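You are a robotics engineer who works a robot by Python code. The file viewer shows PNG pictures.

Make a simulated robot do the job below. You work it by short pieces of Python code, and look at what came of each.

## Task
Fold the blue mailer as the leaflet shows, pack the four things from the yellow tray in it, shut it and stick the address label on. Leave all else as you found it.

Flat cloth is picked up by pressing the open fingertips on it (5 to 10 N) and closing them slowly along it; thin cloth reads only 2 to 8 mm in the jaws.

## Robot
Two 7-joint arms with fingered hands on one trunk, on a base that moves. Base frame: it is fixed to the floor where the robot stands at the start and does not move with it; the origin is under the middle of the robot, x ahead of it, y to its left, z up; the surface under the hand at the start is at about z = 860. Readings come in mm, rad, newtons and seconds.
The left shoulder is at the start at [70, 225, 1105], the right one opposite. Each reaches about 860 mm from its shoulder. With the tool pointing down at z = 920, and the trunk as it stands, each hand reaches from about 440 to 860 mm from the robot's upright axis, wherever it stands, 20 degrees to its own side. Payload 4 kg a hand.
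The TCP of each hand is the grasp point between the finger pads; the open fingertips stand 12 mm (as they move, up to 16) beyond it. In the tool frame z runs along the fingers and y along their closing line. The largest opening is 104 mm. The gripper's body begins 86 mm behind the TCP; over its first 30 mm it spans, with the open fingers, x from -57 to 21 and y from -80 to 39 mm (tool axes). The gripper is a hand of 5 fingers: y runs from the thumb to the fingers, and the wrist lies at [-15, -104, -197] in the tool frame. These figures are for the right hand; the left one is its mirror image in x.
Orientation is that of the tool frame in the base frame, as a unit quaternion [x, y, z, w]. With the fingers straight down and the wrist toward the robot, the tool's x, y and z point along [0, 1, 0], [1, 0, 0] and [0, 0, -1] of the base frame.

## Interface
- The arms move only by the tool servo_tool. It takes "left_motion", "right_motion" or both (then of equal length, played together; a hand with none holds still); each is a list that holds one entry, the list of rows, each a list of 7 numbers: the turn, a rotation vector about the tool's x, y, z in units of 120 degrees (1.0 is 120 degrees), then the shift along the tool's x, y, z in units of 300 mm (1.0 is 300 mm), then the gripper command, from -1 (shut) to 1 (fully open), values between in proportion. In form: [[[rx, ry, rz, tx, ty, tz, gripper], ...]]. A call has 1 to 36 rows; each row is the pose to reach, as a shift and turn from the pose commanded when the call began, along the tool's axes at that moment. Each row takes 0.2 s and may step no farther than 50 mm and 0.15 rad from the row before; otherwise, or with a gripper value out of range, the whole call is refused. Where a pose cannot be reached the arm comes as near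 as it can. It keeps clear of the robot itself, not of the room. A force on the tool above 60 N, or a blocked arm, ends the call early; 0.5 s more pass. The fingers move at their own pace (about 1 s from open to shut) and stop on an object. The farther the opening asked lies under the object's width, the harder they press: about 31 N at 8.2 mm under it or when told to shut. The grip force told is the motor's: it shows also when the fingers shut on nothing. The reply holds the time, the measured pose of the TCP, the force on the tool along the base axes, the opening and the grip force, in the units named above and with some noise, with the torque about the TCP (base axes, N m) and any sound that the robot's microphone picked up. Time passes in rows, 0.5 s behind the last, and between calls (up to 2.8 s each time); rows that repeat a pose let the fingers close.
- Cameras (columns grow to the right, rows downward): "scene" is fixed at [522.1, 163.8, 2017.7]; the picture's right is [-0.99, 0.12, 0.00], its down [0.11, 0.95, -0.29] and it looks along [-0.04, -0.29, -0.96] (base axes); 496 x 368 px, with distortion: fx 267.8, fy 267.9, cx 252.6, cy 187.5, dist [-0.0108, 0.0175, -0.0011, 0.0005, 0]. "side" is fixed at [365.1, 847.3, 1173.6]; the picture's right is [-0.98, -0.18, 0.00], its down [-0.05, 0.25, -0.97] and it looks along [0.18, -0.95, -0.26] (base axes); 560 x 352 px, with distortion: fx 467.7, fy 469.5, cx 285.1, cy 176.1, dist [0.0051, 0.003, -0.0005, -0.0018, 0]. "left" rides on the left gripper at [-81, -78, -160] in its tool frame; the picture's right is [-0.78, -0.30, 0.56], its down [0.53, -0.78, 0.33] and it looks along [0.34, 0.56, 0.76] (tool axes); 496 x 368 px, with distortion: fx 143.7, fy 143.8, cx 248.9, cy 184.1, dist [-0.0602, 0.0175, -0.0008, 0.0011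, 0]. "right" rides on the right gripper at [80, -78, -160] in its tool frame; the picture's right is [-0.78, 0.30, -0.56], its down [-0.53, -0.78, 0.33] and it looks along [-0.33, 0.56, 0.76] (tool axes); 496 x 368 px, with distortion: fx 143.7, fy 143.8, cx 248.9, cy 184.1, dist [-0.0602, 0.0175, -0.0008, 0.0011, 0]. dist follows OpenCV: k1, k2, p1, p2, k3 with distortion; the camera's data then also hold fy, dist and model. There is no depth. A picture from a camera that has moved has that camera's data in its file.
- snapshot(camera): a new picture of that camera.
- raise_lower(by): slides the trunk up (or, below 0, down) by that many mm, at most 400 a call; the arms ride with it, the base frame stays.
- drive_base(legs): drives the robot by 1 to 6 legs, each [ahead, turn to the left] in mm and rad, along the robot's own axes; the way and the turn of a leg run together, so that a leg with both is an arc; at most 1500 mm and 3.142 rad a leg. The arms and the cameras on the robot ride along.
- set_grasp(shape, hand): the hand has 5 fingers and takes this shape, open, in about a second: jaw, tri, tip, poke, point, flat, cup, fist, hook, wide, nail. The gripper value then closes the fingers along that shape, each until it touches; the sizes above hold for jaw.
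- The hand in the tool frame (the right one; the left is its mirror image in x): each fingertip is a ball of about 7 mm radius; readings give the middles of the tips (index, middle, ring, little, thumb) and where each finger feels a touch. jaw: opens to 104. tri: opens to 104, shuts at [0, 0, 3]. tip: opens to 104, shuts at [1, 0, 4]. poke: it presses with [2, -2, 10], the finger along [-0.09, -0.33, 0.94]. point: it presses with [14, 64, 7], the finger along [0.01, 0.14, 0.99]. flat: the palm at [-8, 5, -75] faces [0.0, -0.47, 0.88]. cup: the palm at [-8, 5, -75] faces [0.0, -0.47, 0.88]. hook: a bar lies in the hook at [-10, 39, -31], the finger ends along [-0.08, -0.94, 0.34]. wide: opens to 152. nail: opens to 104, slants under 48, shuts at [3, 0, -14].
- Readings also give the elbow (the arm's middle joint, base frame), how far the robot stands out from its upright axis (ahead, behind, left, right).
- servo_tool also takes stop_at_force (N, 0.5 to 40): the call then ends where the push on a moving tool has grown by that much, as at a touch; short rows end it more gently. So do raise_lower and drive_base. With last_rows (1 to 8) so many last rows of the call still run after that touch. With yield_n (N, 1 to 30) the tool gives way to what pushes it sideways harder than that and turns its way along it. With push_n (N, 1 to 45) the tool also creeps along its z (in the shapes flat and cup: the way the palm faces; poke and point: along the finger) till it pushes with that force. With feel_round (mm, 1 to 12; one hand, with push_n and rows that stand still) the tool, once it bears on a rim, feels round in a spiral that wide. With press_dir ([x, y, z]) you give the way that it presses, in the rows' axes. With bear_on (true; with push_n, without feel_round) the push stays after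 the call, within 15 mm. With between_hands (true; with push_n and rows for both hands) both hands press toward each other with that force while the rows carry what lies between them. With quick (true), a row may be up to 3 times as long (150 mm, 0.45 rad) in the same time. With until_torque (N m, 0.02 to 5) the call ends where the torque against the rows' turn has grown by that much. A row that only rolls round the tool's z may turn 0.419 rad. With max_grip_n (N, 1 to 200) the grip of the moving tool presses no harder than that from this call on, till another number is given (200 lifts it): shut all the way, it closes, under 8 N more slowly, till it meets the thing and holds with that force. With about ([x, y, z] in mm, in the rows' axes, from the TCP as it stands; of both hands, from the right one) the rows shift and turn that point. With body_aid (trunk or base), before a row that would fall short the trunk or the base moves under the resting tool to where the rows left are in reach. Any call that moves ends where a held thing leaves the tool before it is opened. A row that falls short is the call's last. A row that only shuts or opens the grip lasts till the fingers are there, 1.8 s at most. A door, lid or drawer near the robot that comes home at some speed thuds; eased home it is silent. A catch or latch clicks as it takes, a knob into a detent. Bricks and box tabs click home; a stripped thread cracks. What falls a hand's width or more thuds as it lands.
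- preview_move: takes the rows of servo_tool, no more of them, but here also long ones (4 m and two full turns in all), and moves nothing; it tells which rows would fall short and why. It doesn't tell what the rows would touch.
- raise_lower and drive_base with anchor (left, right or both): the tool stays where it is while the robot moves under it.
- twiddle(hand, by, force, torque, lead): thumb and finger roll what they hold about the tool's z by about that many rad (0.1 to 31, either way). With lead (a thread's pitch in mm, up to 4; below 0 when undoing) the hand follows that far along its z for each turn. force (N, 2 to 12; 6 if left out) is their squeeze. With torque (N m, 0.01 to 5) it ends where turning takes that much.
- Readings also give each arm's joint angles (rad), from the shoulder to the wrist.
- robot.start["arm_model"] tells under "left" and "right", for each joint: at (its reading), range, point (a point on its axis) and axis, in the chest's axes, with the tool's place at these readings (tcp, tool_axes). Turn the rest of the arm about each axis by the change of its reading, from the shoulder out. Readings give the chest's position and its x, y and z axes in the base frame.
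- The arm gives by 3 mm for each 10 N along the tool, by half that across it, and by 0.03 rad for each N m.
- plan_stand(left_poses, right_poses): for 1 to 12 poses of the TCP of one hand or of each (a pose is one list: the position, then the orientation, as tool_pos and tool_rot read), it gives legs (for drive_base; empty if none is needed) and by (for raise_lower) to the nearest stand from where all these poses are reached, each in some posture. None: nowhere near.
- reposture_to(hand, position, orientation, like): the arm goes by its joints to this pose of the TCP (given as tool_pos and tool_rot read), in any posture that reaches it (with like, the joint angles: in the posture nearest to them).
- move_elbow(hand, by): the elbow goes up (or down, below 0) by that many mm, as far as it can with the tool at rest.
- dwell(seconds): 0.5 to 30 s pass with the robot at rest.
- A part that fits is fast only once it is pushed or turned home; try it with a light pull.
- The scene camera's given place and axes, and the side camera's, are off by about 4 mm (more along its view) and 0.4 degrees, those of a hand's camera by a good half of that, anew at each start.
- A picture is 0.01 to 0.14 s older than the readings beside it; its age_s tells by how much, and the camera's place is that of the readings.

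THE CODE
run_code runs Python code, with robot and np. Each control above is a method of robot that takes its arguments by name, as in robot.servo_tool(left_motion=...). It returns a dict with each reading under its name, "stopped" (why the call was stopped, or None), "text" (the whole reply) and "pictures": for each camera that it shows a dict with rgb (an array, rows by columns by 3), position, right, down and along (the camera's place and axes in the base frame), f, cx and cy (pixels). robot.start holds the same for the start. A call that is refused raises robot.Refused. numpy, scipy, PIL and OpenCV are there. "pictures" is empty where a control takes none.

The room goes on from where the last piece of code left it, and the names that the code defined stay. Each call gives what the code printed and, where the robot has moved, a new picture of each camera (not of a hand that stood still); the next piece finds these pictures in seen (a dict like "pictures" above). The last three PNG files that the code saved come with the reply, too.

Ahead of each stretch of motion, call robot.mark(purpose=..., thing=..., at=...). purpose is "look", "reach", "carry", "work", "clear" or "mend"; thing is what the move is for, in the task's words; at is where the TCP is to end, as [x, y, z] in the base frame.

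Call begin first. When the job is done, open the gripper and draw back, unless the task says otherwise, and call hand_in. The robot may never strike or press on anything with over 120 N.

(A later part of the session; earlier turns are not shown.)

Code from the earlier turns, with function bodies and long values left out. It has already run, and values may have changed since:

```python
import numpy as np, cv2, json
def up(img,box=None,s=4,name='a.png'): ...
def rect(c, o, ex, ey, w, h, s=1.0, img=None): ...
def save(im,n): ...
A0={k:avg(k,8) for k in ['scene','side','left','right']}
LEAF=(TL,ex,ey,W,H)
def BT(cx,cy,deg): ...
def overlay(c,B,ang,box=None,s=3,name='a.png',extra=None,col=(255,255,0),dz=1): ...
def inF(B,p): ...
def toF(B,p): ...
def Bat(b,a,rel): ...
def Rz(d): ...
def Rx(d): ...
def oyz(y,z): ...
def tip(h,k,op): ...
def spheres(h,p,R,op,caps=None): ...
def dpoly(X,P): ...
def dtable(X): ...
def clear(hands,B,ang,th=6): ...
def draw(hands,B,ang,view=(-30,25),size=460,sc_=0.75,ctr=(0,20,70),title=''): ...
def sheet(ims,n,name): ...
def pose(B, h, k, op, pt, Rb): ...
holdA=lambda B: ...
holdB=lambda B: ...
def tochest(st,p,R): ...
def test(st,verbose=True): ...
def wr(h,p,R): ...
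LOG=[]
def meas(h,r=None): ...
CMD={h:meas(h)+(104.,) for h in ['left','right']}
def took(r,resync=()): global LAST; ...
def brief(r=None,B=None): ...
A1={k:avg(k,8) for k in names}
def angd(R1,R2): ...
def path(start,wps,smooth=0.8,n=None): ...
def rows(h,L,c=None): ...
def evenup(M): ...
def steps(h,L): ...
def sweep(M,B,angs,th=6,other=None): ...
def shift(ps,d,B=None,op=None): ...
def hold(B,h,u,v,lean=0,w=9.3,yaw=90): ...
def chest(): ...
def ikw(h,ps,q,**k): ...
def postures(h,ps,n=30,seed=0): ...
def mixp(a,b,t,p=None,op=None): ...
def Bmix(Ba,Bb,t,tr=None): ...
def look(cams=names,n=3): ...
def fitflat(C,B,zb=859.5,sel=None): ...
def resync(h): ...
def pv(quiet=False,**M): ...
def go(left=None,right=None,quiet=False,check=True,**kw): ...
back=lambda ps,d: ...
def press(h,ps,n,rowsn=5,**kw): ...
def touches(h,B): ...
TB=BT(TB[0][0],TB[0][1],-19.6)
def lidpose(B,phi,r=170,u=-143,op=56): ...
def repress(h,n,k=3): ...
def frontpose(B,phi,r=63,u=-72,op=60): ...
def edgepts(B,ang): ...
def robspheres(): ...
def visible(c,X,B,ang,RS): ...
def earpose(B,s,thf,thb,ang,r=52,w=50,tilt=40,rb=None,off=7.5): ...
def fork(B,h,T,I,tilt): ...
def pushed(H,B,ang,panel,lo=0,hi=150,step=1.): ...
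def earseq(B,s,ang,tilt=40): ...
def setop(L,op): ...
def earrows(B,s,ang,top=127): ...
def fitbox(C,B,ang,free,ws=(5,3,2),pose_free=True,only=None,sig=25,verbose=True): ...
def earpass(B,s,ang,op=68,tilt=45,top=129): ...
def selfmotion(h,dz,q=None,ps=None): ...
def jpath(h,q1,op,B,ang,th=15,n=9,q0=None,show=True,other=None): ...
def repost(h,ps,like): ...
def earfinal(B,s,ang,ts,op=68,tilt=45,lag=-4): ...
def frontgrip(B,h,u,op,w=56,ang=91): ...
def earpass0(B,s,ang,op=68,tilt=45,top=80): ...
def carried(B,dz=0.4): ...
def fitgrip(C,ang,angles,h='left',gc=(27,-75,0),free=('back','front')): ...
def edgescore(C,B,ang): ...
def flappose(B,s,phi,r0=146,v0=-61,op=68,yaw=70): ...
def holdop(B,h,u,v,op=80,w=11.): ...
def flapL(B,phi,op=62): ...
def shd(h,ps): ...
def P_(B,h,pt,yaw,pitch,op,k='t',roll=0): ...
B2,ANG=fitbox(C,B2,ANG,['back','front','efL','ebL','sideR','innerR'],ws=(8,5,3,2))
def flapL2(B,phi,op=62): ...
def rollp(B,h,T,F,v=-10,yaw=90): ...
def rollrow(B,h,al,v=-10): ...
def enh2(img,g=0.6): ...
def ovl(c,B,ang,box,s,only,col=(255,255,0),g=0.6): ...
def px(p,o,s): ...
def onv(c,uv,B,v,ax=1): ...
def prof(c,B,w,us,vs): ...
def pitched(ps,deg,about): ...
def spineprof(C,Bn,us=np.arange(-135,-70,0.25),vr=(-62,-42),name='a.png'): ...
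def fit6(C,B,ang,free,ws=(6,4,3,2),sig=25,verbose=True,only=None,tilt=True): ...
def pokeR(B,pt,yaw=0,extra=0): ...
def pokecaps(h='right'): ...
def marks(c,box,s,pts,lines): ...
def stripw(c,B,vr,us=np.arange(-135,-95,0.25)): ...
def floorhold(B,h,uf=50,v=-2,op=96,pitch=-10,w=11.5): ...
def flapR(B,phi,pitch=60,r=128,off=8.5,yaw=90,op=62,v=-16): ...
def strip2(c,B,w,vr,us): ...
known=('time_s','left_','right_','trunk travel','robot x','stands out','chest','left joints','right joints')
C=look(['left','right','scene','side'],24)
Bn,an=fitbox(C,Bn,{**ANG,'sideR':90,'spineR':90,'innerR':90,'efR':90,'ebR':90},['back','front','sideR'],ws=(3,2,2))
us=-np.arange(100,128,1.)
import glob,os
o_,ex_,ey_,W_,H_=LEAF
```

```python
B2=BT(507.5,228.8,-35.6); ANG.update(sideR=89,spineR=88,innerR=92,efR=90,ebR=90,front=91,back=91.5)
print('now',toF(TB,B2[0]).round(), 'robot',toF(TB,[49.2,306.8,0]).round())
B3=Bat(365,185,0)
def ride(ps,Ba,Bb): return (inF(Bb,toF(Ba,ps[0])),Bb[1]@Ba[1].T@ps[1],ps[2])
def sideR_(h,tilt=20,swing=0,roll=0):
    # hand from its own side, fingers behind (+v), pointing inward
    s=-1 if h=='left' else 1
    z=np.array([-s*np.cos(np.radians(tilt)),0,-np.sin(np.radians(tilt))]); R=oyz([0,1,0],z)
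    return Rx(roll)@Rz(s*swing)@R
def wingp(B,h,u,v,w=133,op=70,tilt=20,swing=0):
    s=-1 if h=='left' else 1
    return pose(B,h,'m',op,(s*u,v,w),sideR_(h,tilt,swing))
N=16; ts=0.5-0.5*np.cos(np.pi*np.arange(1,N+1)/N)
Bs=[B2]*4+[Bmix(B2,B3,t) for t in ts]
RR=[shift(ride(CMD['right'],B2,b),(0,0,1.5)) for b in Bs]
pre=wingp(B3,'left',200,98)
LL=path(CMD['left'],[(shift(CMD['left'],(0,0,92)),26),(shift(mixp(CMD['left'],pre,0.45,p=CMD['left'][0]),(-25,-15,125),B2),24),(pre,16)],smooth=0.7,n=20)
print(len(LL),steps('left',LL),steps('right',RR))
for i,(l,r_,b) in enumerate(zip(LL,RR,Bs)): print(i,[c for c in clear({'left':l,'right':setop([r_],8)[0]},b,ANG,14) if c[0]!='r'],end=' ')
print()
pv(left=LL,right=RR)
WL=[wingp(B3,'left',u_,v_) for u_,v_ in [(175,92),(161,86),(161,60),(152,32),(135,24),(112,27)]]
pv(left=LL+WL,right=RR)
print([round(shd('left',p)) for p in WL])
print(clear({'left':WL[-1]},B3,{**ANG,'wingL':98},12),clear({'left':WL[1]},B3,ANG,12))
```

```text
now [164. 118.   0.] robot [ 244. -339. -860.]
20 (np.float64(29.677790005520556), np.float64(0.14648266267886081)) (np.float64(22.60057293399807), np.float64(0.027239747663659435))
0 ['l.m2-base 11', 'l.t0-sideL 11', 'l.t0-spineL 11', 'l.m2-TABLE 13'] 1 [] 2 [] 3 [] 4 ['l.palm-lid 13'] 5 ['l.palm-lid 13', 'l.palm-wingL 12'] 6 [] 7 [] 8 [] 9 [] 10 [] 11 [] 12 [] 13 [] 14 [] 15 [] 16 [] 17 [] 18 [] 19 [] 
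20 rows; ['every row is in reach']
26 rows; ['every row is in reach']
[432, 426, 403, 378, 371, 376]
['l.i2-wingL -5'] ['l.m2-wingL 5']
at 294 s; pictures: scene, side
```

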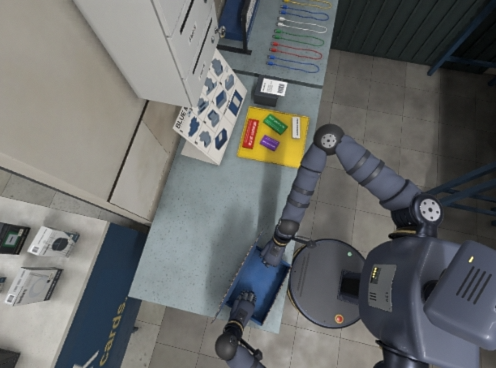

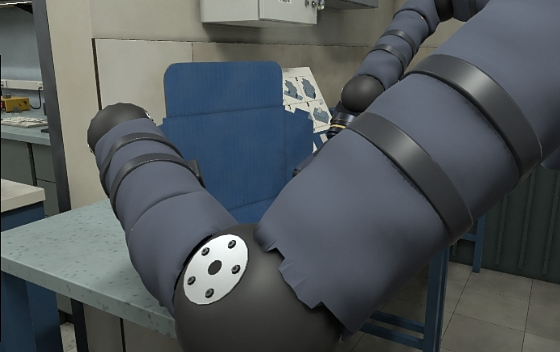

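```python
LL=path(CMD['left'],[(shift(CMD['left'],(0,0,92)),26),(shift(mixp(CMD['left'],pre,0.45,p=CMD['left'][0]),(-25,-18,125),B2),24),(pre,16)],smooth=0.7,n=22)
robot.mark(purpose='carry',thing='blue mailer',at=RR[-1][0].round().tolist())
r=go(left=LL,right=RR,max_grip_n=24)
C=look(['left','right','scene','side'],4)
Bn,an=fitbox(C,B3,ANG,['back','front','lid','sideR','sideL'],ws=(8,6,4,3,2))
print(toF(TB,Bn[0]).round()); touches('right',Bn)
overlay(C['side'],Bn,an,(100,40,460,300),3,'a.png'); overlay(C['left'],Bn,an,None,2,'b.png'); overlay(C['right'],Bn,an,None,2,'c.png')
```

```text
t 299.8 stopped: None
  left pos [ 618.8  188.2 1001. ] err [-3.8  1.6 -3.7] 0.4deg F [-0.5, -0.9, 0.7] T [0.0, -0.02, 0.0] w 69.3 gf 0.1 q [ 0.32  0.55 -0.3   1.77  1.34 -0.75  0.66]
  right pos [452.5 -98.2 904.6] err [ 0.3 -3.9  1.2] 0.2deg F [0.2, 0.0, 0.4] T [-0.02, 0.0, -0.01] w 9.4 gf 23.8 q [ 1.46  0.88 -1.83  1.45  2.21 -0.97 -1.35]
  > right_touch: [[13.8, 1.8, 1.8], [-11.9, 4.3, 1.1], [-26.6, 4.7, 0.9], [-42.7, 5.8, -11.2], [0.3, -5.7, 1.3]]
  > left joints allow a turn about the tool's z of: [2.793, -2.967]
  > right joints allow a turn about the tool's z of: [0.698, -2.094]
{'left': 412, 'right': 308, 'scene': 404, 'side': 295} pose [490.6  17.2 -15.6] {'back': 86.4, 'front': 91.7, 'lid': 0.8, 'sideR': 82.3, 'sideL': 89.6} med 0.82
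[369. 173.   0.]
right touch in box: [[118.6, -19.2, 42.8], [117.9, 6.6, 43.5], [118.5, 21.3, 43.8], [118.5, 37.4, 55.9], [127.0, -6.3, 43.3]]
right tips in box: [[114.5, -17.7, 42.6], [113.2, 5.1, 44.0], [113.2, 21.7, 43.6], [113.8, 38.6, 56.4], [132.2, -6.3, 43.1]]
at 300 s; pictures: scene, right, left, side, a.png, b.png, c.png
```

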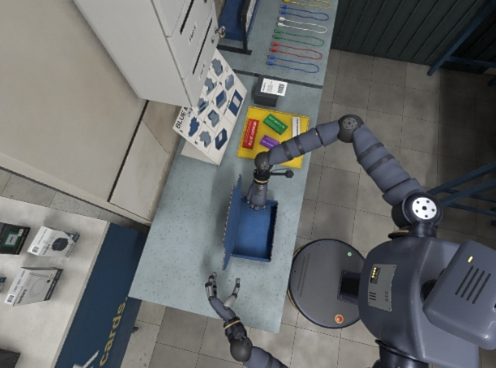

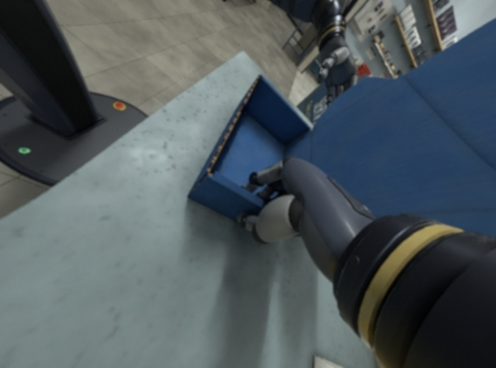

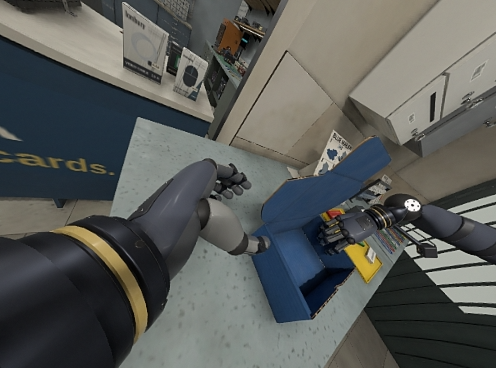

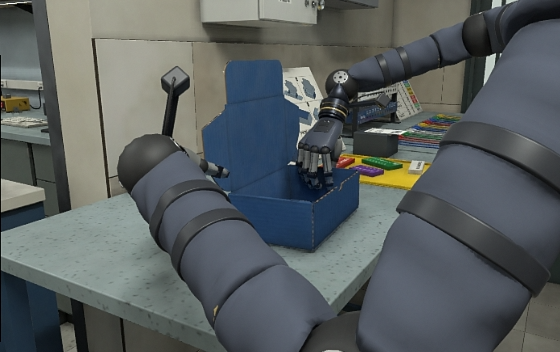

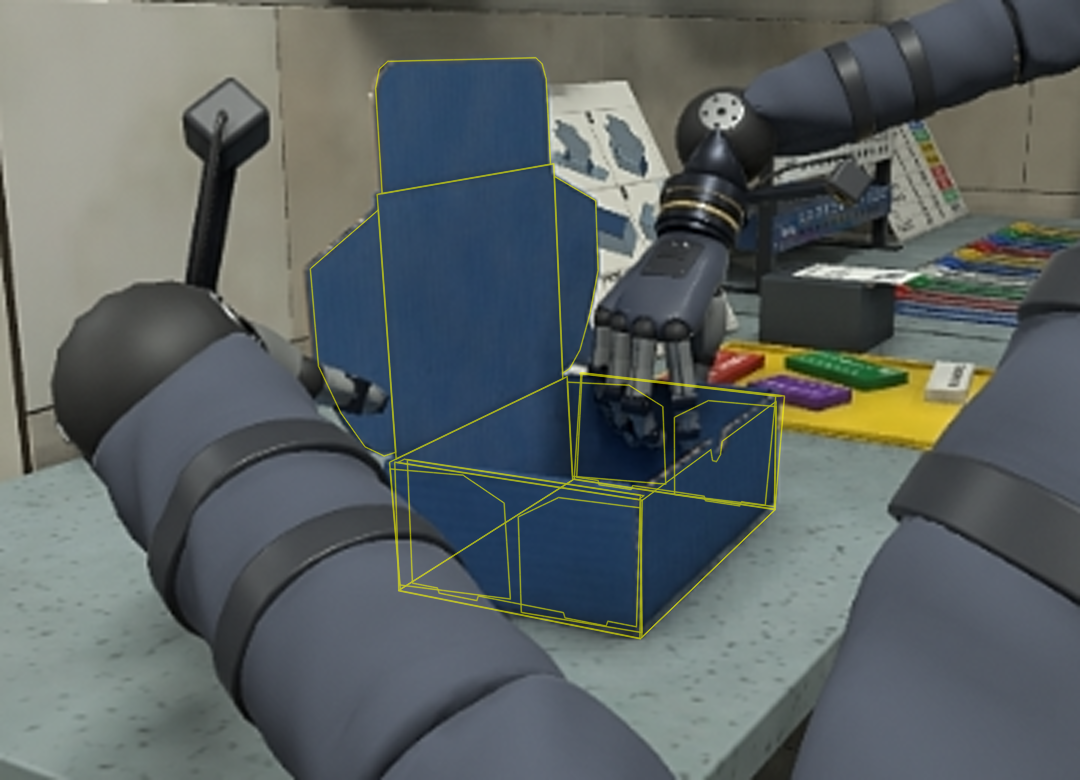

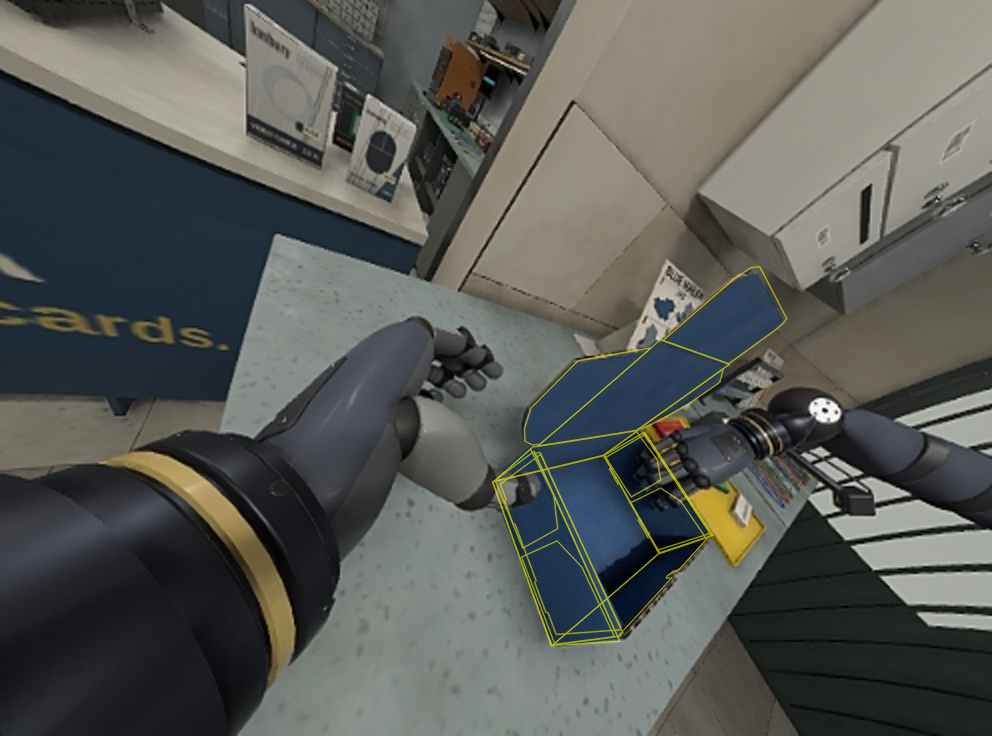

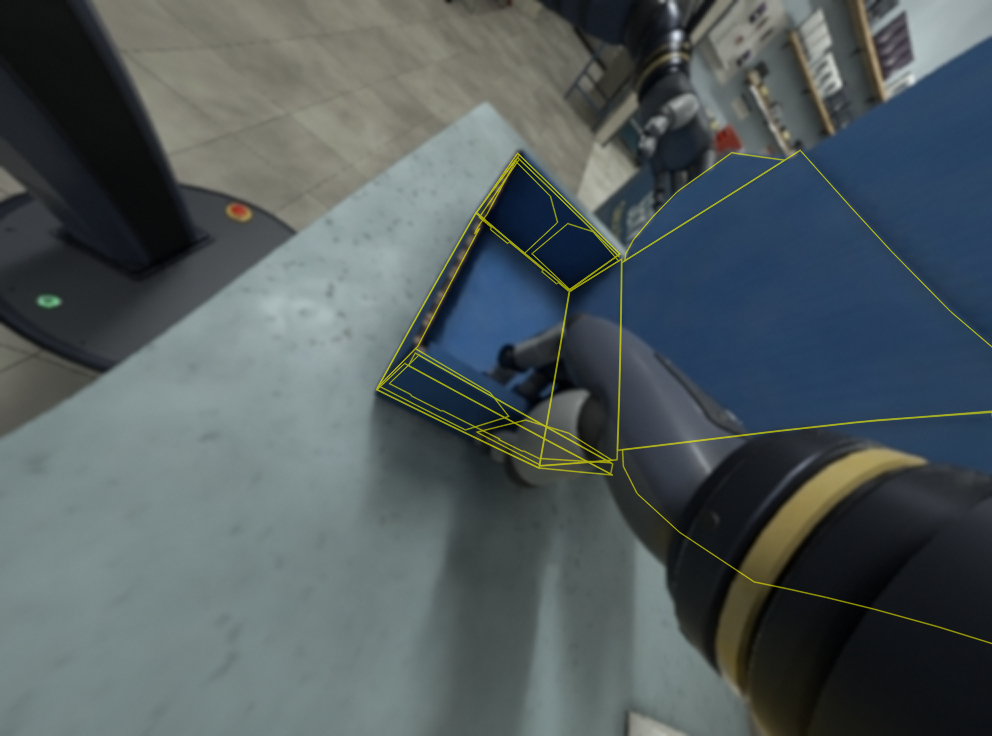

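```python
B6,a6=fit6(C,Bn,{**an,'back':90,'sideR':89},['back','lid','front','sideL','sideR'],ws=(4,3,2,2))
p0=CMD['right']
L=[shift(p0,(0,0,-2),op=0),shift(p0,(0,0,-3),op=16),shift(p0,(0,0,-4),op=26),shift(p0,(0,0,-5),op=30)]
robot.mark(purpose='clear',thing='right side wall of the blue mailer',at=L[-1][0].round().tolist())
r=go(right=L)
C=look(['left','right','scene','side'],6)
Bn,an=fitbox(C,Bn,{**ANG},['back','front','lid','sideR','sideL'],ws=(5,4,3,2))
touches('right',Bn)
print(toF(Bn,C['right']['position']).round(),'R top',strip2(C['right'],Bn,78.,(-62,-40),np.arange(100,140,0.25)))
up(enh2(C['left']['rgb'],0.45),(240,200,370,330),7,'a.png'); up(enh2(C['right']['rgb'],0.5),(170,60,330,250),5,'b.png')
```

```text
{'left': 422, 'right': 325, 'scene': 385, 'side': 310} d(u,v,w) [-0.5 -0.3  2.5] rot [-2.  -0.1  0.1] {'back': 88.2, 'lid': 3.7, 'front': 90.4, 'sideL': 89.7, 'sideR': 86.2} med 0.7 centre [490.4  17.7 862.5] dir -15.6
t 301.5 stopped: None
  left pos [ 618.9  188.2 1001.1] err [-3.7  1.6 -3.6] 0.4deg F [-0.2, 0.2, 0.4] T [0.04, -0.01, 0.0] w 69.3 gf 0.0 q [ 0.32  0.55 -0.3   1.77  1.34 -0.75  0.66]
  right pos [452.  -96.4 898.2] err [-0.2 -2.1 -0.2] 0.2deg F [0.5, -0.1, -0.8] T [-0.04, 0.01, -0.03] w 29.9 gf 0.0 q [ 1.44  0.87 -1.83  1.45  2.21 -0.96 -1.36]
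  > right joints allow a turn about the tool's z of: [0.698, -2.094]
{'left': 284, 'right': 212, 'scene': 257, 'side': 200} pose [496.1  17.3 -14.7] {'back': 92.1, 'front': 92.2, 'lid': 1.5, 'sideR': 89.9, 'sideL': 88.6} med 1.13
right tips in box: [[99.0, -18.3, 33.6], [100.2, -1.0, 34.1], [101.6, 15.3, 37.1], [100.0, 30.9, 49.9], [144.9, -16.1, 35.3]]
[191. -98. 199.] R top [(109.5, 2.9), (119.0, 4.9), (138.5, 0.5)]
at 302 s; pictures: scene, right, side, a.png, b.png
```

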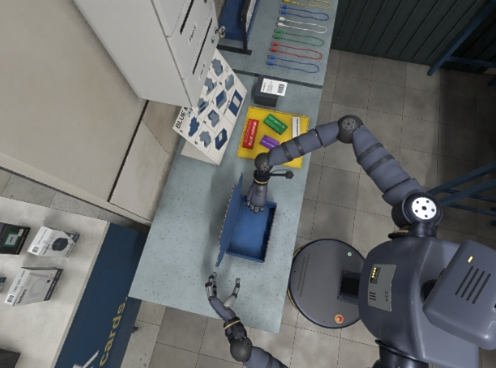

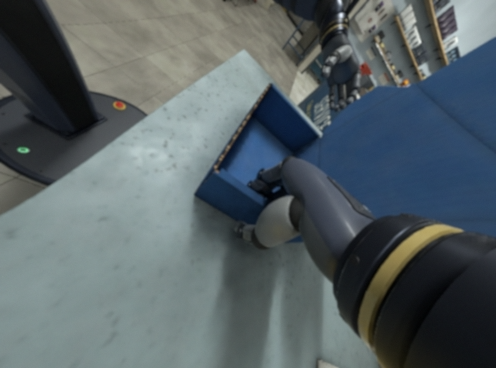

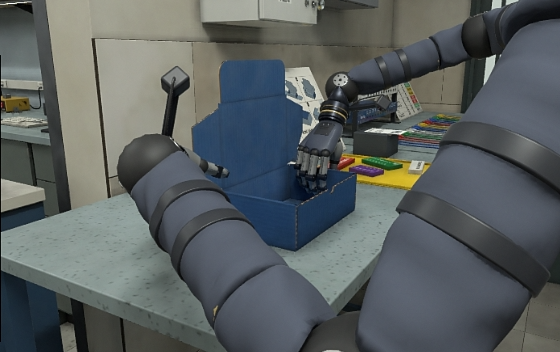

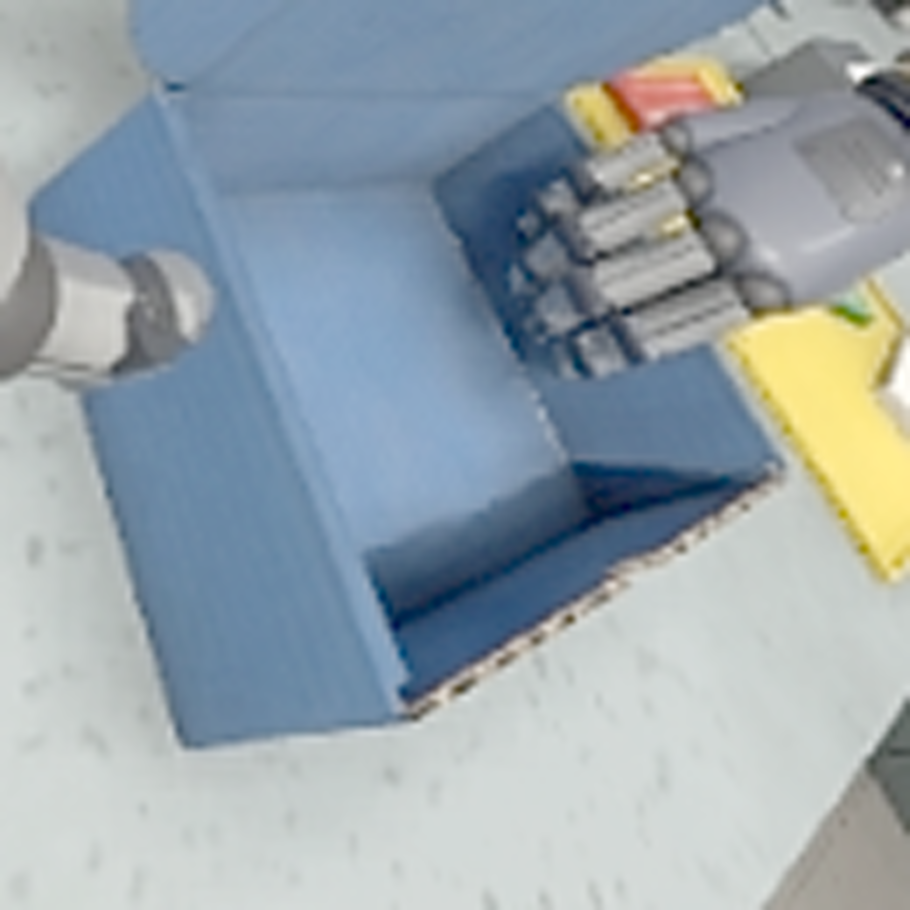

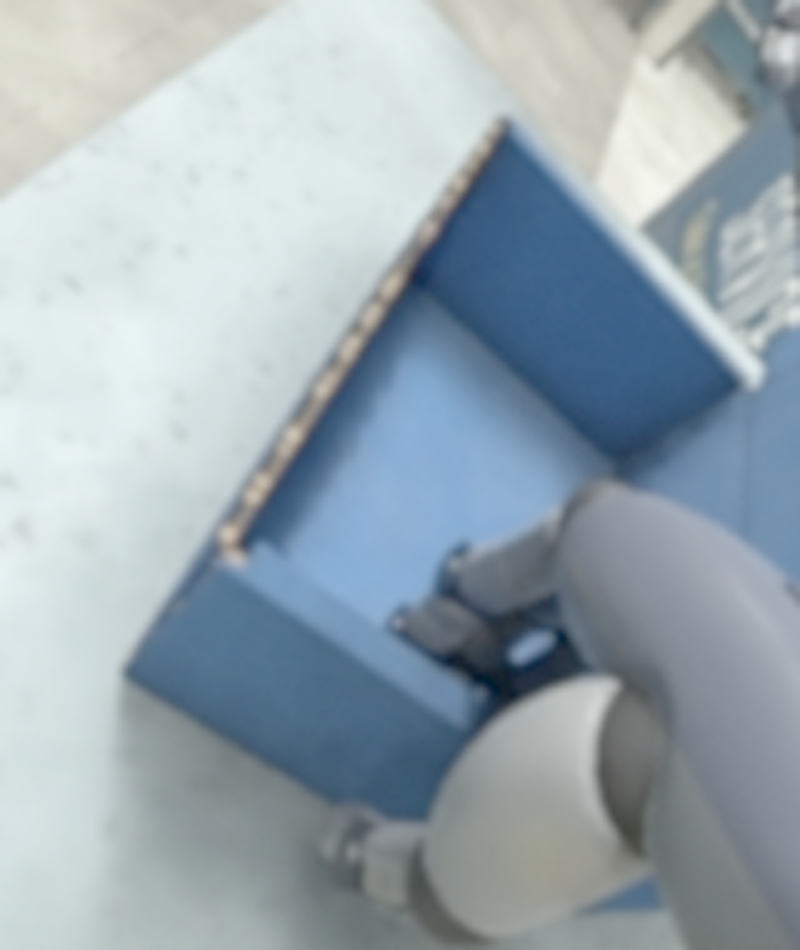

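```python
def findbox(C,B,ang,free,dxy=(0,),dang=(0,-5,-10,5)):
    best=None
    d0=np.degrees(np.arctan2(B[1][1,1],B[1][0,1]))
    for da in dang:
        for dx in dxy:
            b,a=fitbox(C,BT(B[0][0]+dx,B[0][1],d0+da),ang,free,ws=(8,5,3,2))
    return b,a
Bn,an=findbox(C,BT(506,14,-23),ANG,['back','front','lid'],dang=(3,-3,0))
overlay(C['side'],Bn,an,(100,40,460,300),3,'a.png'); overlay(C['left'],Bn,an,None,2,'b.png'); overlay(C['right'],Bn,an,None,2,'c.png')
touches('right',Bn); touches('left',Bn); print(toF(TB,Bn[0]).round())
```

```text
{'left': 450, 'right': 287, 'scene': 373, 'side': 301} pose [507.   14.1 -20.5] {'back': 88.7, 'front': 90.3, 'lid': 3.4} med 0.71
{'left': 431, 'right': 285, 'scene': 390, 'side': 293} pose [507.7  13.6 -21.1] {'back': 88.8, 'front': 89.7, 'lid': 3.5} med 0.84
{'left': 458, 'right': 293, 'scene': 399, 'side': 304} pose [507.   14.1 -20.6] {'back': 89.1, 'front': 90.2, 'lid': 0.7} med 0.84
right tips in box: [[101.2, -19.5, 33.6], [100.6, -2.2, 34.1], [100.4, 14.2, 37.1], [97.2, 29.5, 49.9], [146.6, -12.7, 35.3]]
left tips in box: [[-196.6, 85.4, 145.4], [-203.4, 85.4, 129.7], [-211.6, 86.6, 115.3], [-227.8, 84.6, 105.5], [-199.1, 1.2, 140.1]]
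[366. 190.   0.]
at 302 s; pictures: a.png, b.png, c.png
```

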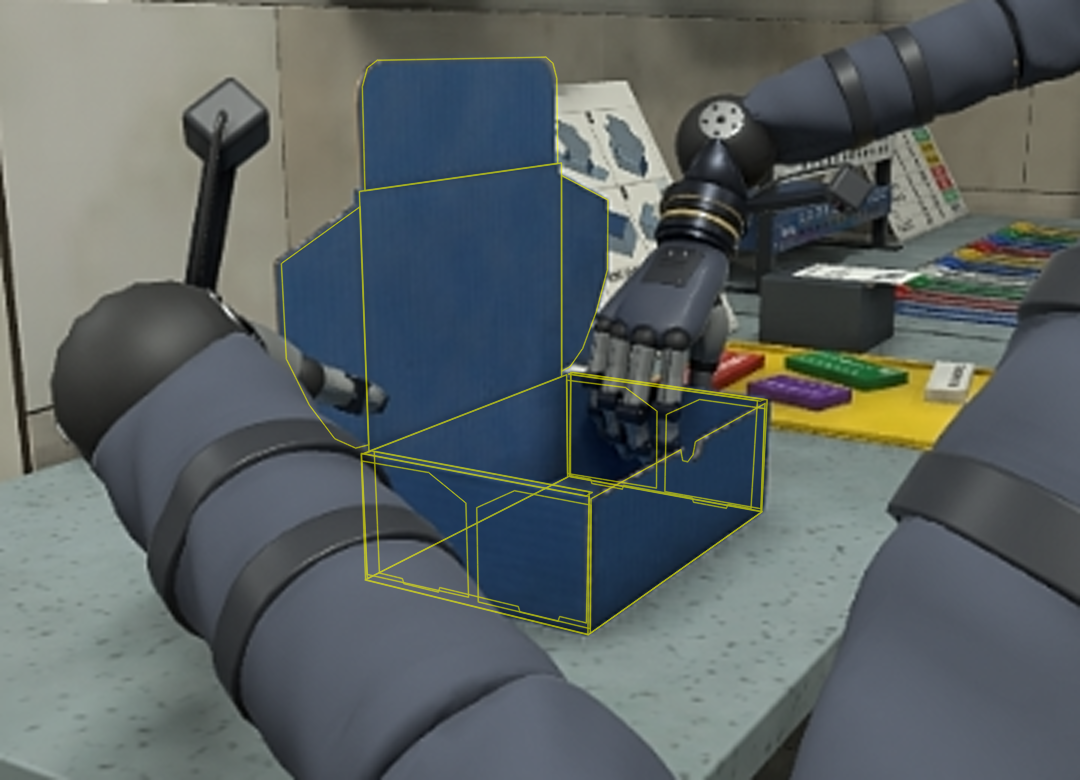

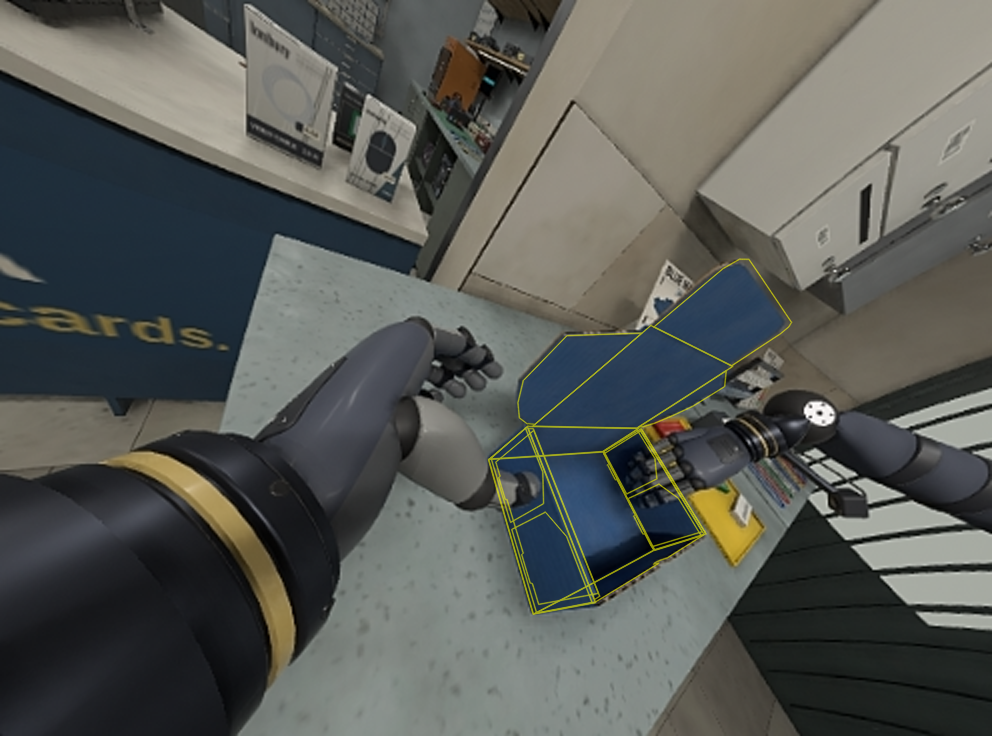

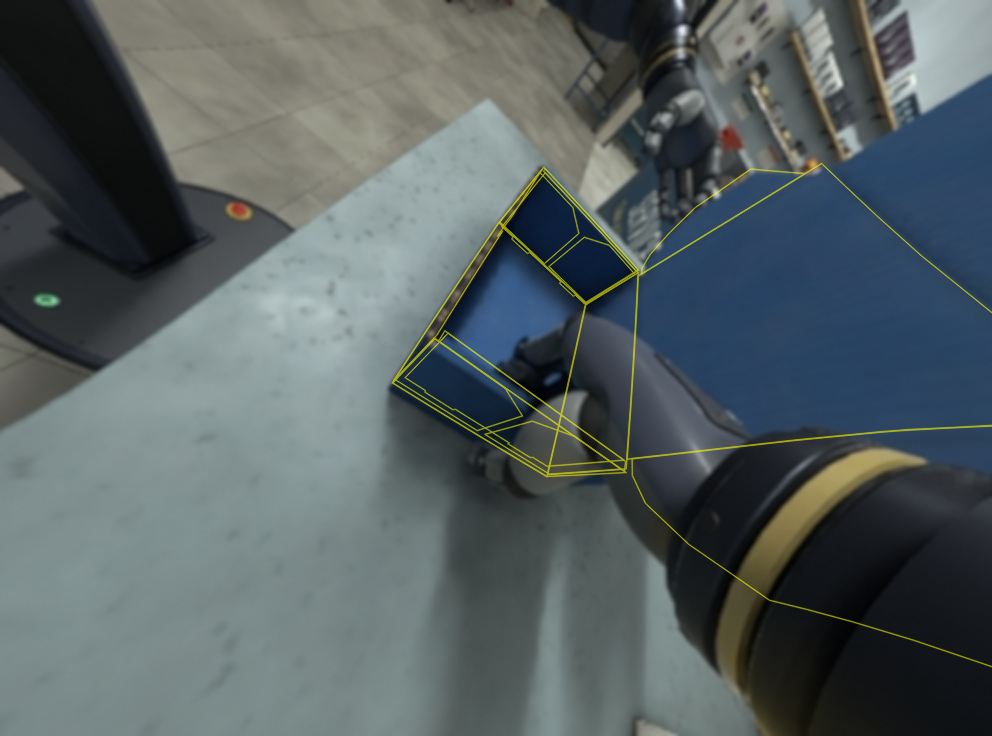

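```python
B3=BT(507,14.1,-20.6); ANG.update(back=90,front=90.5,lid=1,sideR=90,sideL=90,spineR=90,innerR=90)
WOUT=np.array([(0,4),(12,5),(30,15),(50,39),(66.5,68),(66.5,119),(0,142)],np.float32)
def wingco(p,lam,th):
    # p=(|u|,v,w) -> r, a, distance from the wing's outer face
    l,t=np.radians(lam),np.radians(th); dv,dw=p[1]-76.3,p[2]-77.7
    a=-dv*np.sin(l)+dw*np.cos(l); n=dv*np.cos(l)+dw*np.sin(l); x=p[0]-110
    return x*np.cos(t)-n*np.sin(t),a,x*np.sin(t)+n*np.cos(t)
def Mcr(e,tot,M,pk): 
    y=M*(1+(pk-1)*np.exp(-max(tot-40,0)/15.)); return y
def simwing(P,Ml=.225,Mw=.135,pk=1.3,verbose=False):
    lam=th=0.; l0=t0=0.; out=[]; kl,kw=Ml/30,Mw/30
    for p in P:
        ls=np.arange(-40,70,0.25); best=None
        if wingco(p,l0,t0)[2]>=7.5: lam,th=l0,t0
        else:
            T=np.arange(t0,t0+140,0.25); Lg,Tg=np.meshgrid(ls,T,indexing='ij'); ok=(wingco(p,Lg,Tg)[2]>=7.5)&(np.abs(Lg-lam)<6)&(np.abs(Tg-th)<12)
            yl,yw=Mcr(0,abs(lam),Ml,pk),Mcr(0,th,Mw,pk)
            E=lambda d,k,y:np.where(np.abs(d)*k<y,0.5*k*d*d,y*np.abs(d)-0.5*y*y/k)
            En=np.where(ok,E(Lg-l0,kl,yl)+E(Tg-t0,kw,yw),1e9); i=np.unravel_index(En.argmin(),En.shape); lam,th=Lg[i],Tg[i]
            l0=np.clip(l0,lam-yl/kl,lam+yl/kl); t0=np.clip(t0,th-yw/kw,th+yw/kw)
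        r_,a_,d=wingco(p,lam,th); out.append((lam,th,r_,a_,cv2.pointPolygonTest(WOUT,(float(r_),float(a_)),True)))
    return np.array(out),l0,t0
def dense(W,st=2.):
    W=np.array(W,float); s=np.r_[0,np.cumsum(np.linalg.norm(np.diff(W,axis=0),axis=1))]; t=np.linspace(0,s[-1],int(s[-1]/st)+1)
    return np.stack([np.interp(t,s,W[:,i]) for i in range(W.shape[1])],1)
for nm,W in {'A':[(164,86,142),(163,55,136),(155,30,132),(138,20,134),(112,25,142)],'B':[(165,86,146),(164,55,138),(157,30,130),(140,19,132),(125,20,140),(112,24,146)]}.items():
    for kw in [dict(),dict(pk=1.0),dict(pk=1.5,Ml=.2,Mw=.14)]:
        o,l0,t0=simwing(dense(W),**kw); print(nm,kw,'rest',l0,t0,'min edge %.1f'%o[:,4].min()); print(o[::7].round().astype(int).tolist(),o[-1].round())
```

```text
A {} rest 8.551218204835898 0.0 min edge 1.6
[[0, 0, 54, 64, 9], [4, 8, 53, 62, 9], [10, 16, 53, 61, 8], [16, 25, 51, 63, 11], [23, 33, 49, 68, 15], [36, 30, 35, 76, 32], [44, 18, 20, 80, 20], [45, 6, 7, 81, 7]] [44.  3.  2. 82.  2.]
A {'pk': 1.0} rest 0.0 66.0 min edge 6.1
[[0, 0, 54, 64, 9], [4, 8, 53, 62, 9], [10, 16, 53, 61, 8], [16, 25, 51, 63, 11], [15, 41, 53, 64, 10], [10, 59, 53, 64, 10], [6, 75, 53, 64, 10], [0, 90, 52, 63, 10]] [-2. 96. 52. 63. 10.]
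A {'pk': 1.5, 'Ml': 0.2, 'Mw': 0.14} rest 4.502030341393166 0.0 min edge 1.6
[[0, 0, 54, 64, 9], [6, 6, 53, 62, 9], [11, 16, 53, 61, 8], [18, 23, 51, 64, 12], [26, 30, 48, 69, 16], [37, 26, 34, 76, 32], [45, 14, 20, 80, 20], [45, 6, 7, 81, 7]] [44.  3.  2. 82.  2.]
B {} rest 9.512634419222024 0.0 min edge 2.0
[[0, 0, 55, 68, 10], [5, 6, 54, 65, 9], [11, 14, 54, 63, 9], [15, 24, 53, 63, 9], [22, 32, 51, 66, 12], [30, 37, 41, 73, 24], [45, 18, 24, 81, 24], [45, 8, 12, 84, 12]] [42.  0.  2. 86.  2.]
B {'pk': 1.0} rest 0.0 65.75 min edge 5.5
[[0, 0, 55, 68, 10], [5, 6, 54, 65, 9], [11, 14, 54, 63, 9], [15, 24, 53, 63, 9], [16, 38, 55, 63, 8], [11, 56, 55, 62, 7], [8, 71, 55, 64, 8], [2, 84, 54, 66, 10]] [-2. 96. 55. 66.  9.]
B {'pk': 1.5, 'Ml': 0.2, 'Mw': 0.14} rest 5.3543906987033765 0.0 min edge 2.0
[[0, 0, 55, 68, 10], [5, 6, 54, 65, 9], [11, 14, 54, 63, 9], [17, 22, 52, 64, 10], [24, 29, 50, 67, 13], [35, 30, 39, 74, 27], [45, 18, 24, 81, 24], [45, 8, 12, 84, 12]] [42.  0.  2. 86.  2.]
at 302 s; pictures: none, as the robot has not moved
```

```python
def wingi(B,h,u,v,w=146,op=70,tilt=15,swing=0):
    s=-1 if h=='left' else 1
    return pose(B,h,'i',op,(s*u,v,w),sideR_(h,tilt,swing))
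def wingarc(B,h,th,r=53,off=7.5,lam=0,**k):
    t=np.radians(th); u=110+r*np.cos(t)+off*np.sin(t); n=-r*np.sin(t)+off*np.cos(t)
    return wingi(B,h,u,76.3+n-72*np.sin(np.radians(lam)),w=150+n*np.sin(np.radians(lam)),**k)
eL=meas('left')[0]-CMD['left'][0]; eR=meas('right')[0]-CMD['right'][0]; print(eL,eR)
CMD['left']=(CMD['left'][0]+0.8*eL,CMD['left'][1],CMD['left'][2]); CMD['right']=(CMD['right'][0]+0.7*eR,CMD['right'][1],CMD['right'][2])
hR=floorhold(B3,'right',52,24,104,-6)
print(clear({'right':hR},B3,ANG,10))
hRh=shift(hR,(0,0,4)); R1=[mixp(CMD['right'],hRh,t) for t in (0.12,0.3,0.5,0.7,0.88,1)]+[shift(hR,(0,0,1)),shift(hR,(0,0,-1.5))]
sweep({'right':R1},B3,ANG,th=4)
L1=path(CMD['left'],[(wingi(B3,'left',190,94,149),8),(wingi(B3,'left',163,90,150),8)],smooth=0.6,n=8)
sweep({'left':L1},B3,ANG,th=6)
ths=np.r_[6,14,23,33,44,55,66,77,87,95,99]
L2=[wingarc(B3,'left',t,lam=np.interp(t,[0,20,60,90],[1,7,7,1])) for t in ths]
sweep({'left':L2},B3,[{**ANG,'wingL':t,'lid':np.interp(t,[0,20,60,90],[1,7,7,1])} for t in ths],th=5,other={'right':hR}) if False else None
for t,p in zip(ths,L2): print(t,[c for c in clear({'left':p,'right':hR},B3,{**ANG,'wingL':t,'lid':np.interp(t,[0,20,60,90],[1,7,7,1])},8) if c[0]!='r'])
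if pv(left=L1+L2,right=R1):
    robot.mark(purpose='reach',thing="left wing of the mailer's lid",at=L1[-1][0].round().tolist())
    r=go(left=L1,right=R1,quiet=True)
    r=repress('right',20,3); brief(); touches('right',B3); touches('left',B3)
    C=look(['left','right','scene','side'],3)
    Bn,an=fitbox(C,B3,ANG,['back','lid'],ws=(4,3,2))
```

```text
[-3.692  1.56  -3.605] [-0.236 -2.123 -0.22 ]
['r.m2-base 2', 'r.l0-back 8', 'r.palm-lid 4', 'r.palm-wingR 7', 'r.m2-TABLE 4']
5 ['r.palm-lid 4']
6 ['r.m2-base 3', 'r.palm-lid 4']
7 ['r.m2-base 1', 'r.palm-lid 4', 'r.m2-TABLE 3']
6 ['l.m2-wingL -1']
14 ['l.m2-wingL -1']
23 ['l.m2-wingL -1']
33 ['l.i2-wingL -1']
44 ['l.i2-wingL -1']
55 ['l.i2-wingL -1']
66 ['l.i2-wingL -1']
77 ['l.i2-wingL -1']
87 ['l.i2-wingL -1']
95 ['l.i2-wingL -1']
99 ['l.i2-wingL -1']
19 rows; ['every row is in reach']
t 304.6 stopped: None
  left pos [ 609.8  154.5 1004.9] err [-1.2  0.2 -0.2] 0.3deg F [0.3, 0.3, -0.4] T [0.02, -0.03, -0.01] w 69.3 gf 0.0 q [ 0.33  0.47 -0.33  1.72  1.36 -0.71  0.64]
  right pos [483.4 -92.6 879.4] err [-0.1 -0.1  4.3] 1.7deg F [-0.8, -1.6, 14.3] T [0.78, -0.36, 0.02] w 98.2 gf 0.1 q [ 1.45  0.75 -1.87  1.33  2.16 -0.93 -1.31]
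  > left_mean force: [0.27, -0.06, -0.02]
  > right_mean force: [-0.85, -1.29, 11.24]
  > right_still pressing with: 20
  > right_touch: [-, [-7.4, 60.9, 11.1], -, -, -]
  > right joints allow a turn about the tool's z of: [0.524, -1.92]
right touch in box: [None, [48.4, 23.2, 3.7], None, None, None]
right tips in box: [[49.5, 9.5, 11.9], [51.0, 26.1, 11.5], [49.7, 42.1, 14.1], [50.0, 58.4, 34.9], [167.4, 15.4, 21.9]]
left tips in box: [[-161.6, 88.6, 150.0], [-167.1, 88.8, 133.7], [-173.9, 90.2, 118.7], [-189.2, 88.5, 107.5], [-165.1, 4.4, 144.0]]
{'left': 365, 'right': 202, 'scene': 391, 'side': 271} pose [505.3  13.6 -20.5] {'back': 87.5, 'lid': 2.3} med 0.85
at 305 s; pictures: scene, right, left, side
```

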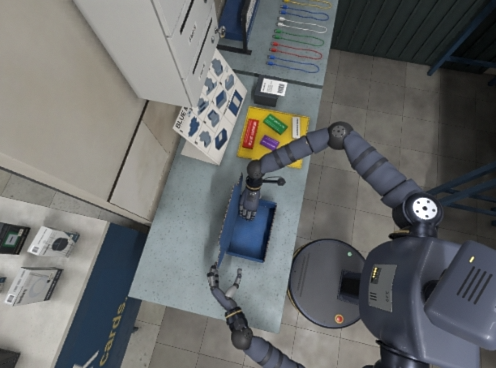

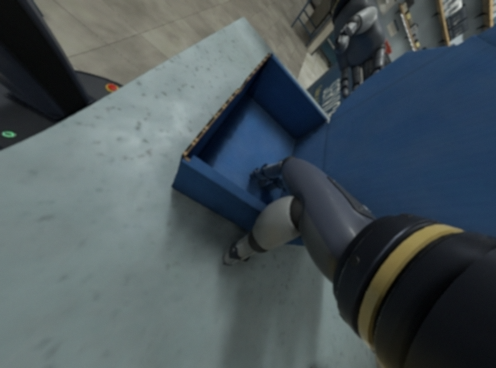

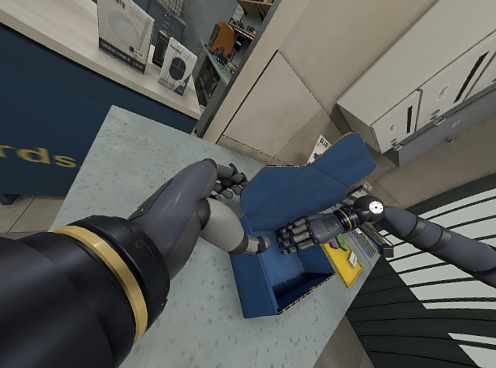

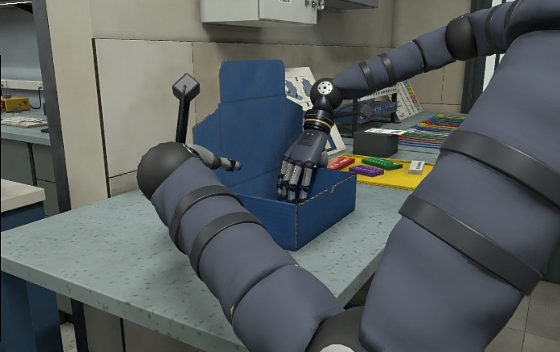

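```python
robot.mark(purpose='work',thing="left wing of the mailer's lid",at=L2[-1][0].round().tolist())
r=go(left=L2)
touches('left',B3); touches('right',B3)
C=look(['left','right','scene','side'],3)
Bn,an=fitbox(C,B3,{**ANG,'wingL':96},['back','lid','wingL'],ws=(6,4,3,2))
overlay(C['side'],Bn,an,(100,40,460,300),3,'a.png'); overlay(C['left'],Bn,an,None,2,'b.png'); overlay(C['right'],Bn,an,None,2,'c.png')
```

```text
t 307.3 stopped: None
  left pos [ 526.7  127.  1003.8] err [-1.2 -0.9 -0.3] 0.2deg F [0.5, 1.5, -0.5] T [-0.01, 0.02, 0.08] w 68.5 gf 0.0 q [ 0.18  0.4  -0.38  1.97  1.04 -0.69  0.87]
  right pos [481.5 -92.9 879.3] err [-2.  -0.4  4.2] 2.3deg F [-3.8, -4.1, 20.2] T [1.03, -0.51, 0.08] w 104.0 gf 0.2 q [ 1.44  0.76 -1.86  1.33  2.17 -0.93 -1.32]
  > left_touch: [[-10.8, 43.7, 11.0], -, -, -, -]
  > right_still pressing with: 20
  > right_touch: [-, [-6.9, 61.2, 11.6], -, -, -]
  > left joints allow a turn about the tool's z of: [0.175, -2.443]
left touch in box: [[-99.1, 22.4, 151.4], None, None, None, None]
left tips in box: [[-107.1, 19.2, 147.9], [-112.1, 20.6, 132.6], [-119.0, 22.1, 117.6], [-134.3, 20.3, 106.3], [-110.0, -63.7, 142.9]]
right touch in box: [None, [48.9, 21.1, 3.7], None, None, None]
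right tips in box: [[50.3, 7.8, 12.4], [50.3, 24.7, 11.5], [50.6, 40.4, 14.6], [51.1, 56.6, 35.5], [168.3, 13.7, 21.1]]
{'left': 358, 'right': 230, 'scene': 405, 'side': 201} pose [503.8  11.  -20.4] {'back': 83.4, 'lid': 12.7, 'wingL': 94.1} med 0.87
at 307 s; pictures: scene, right, left, side, a.png, b.png, c.png
```

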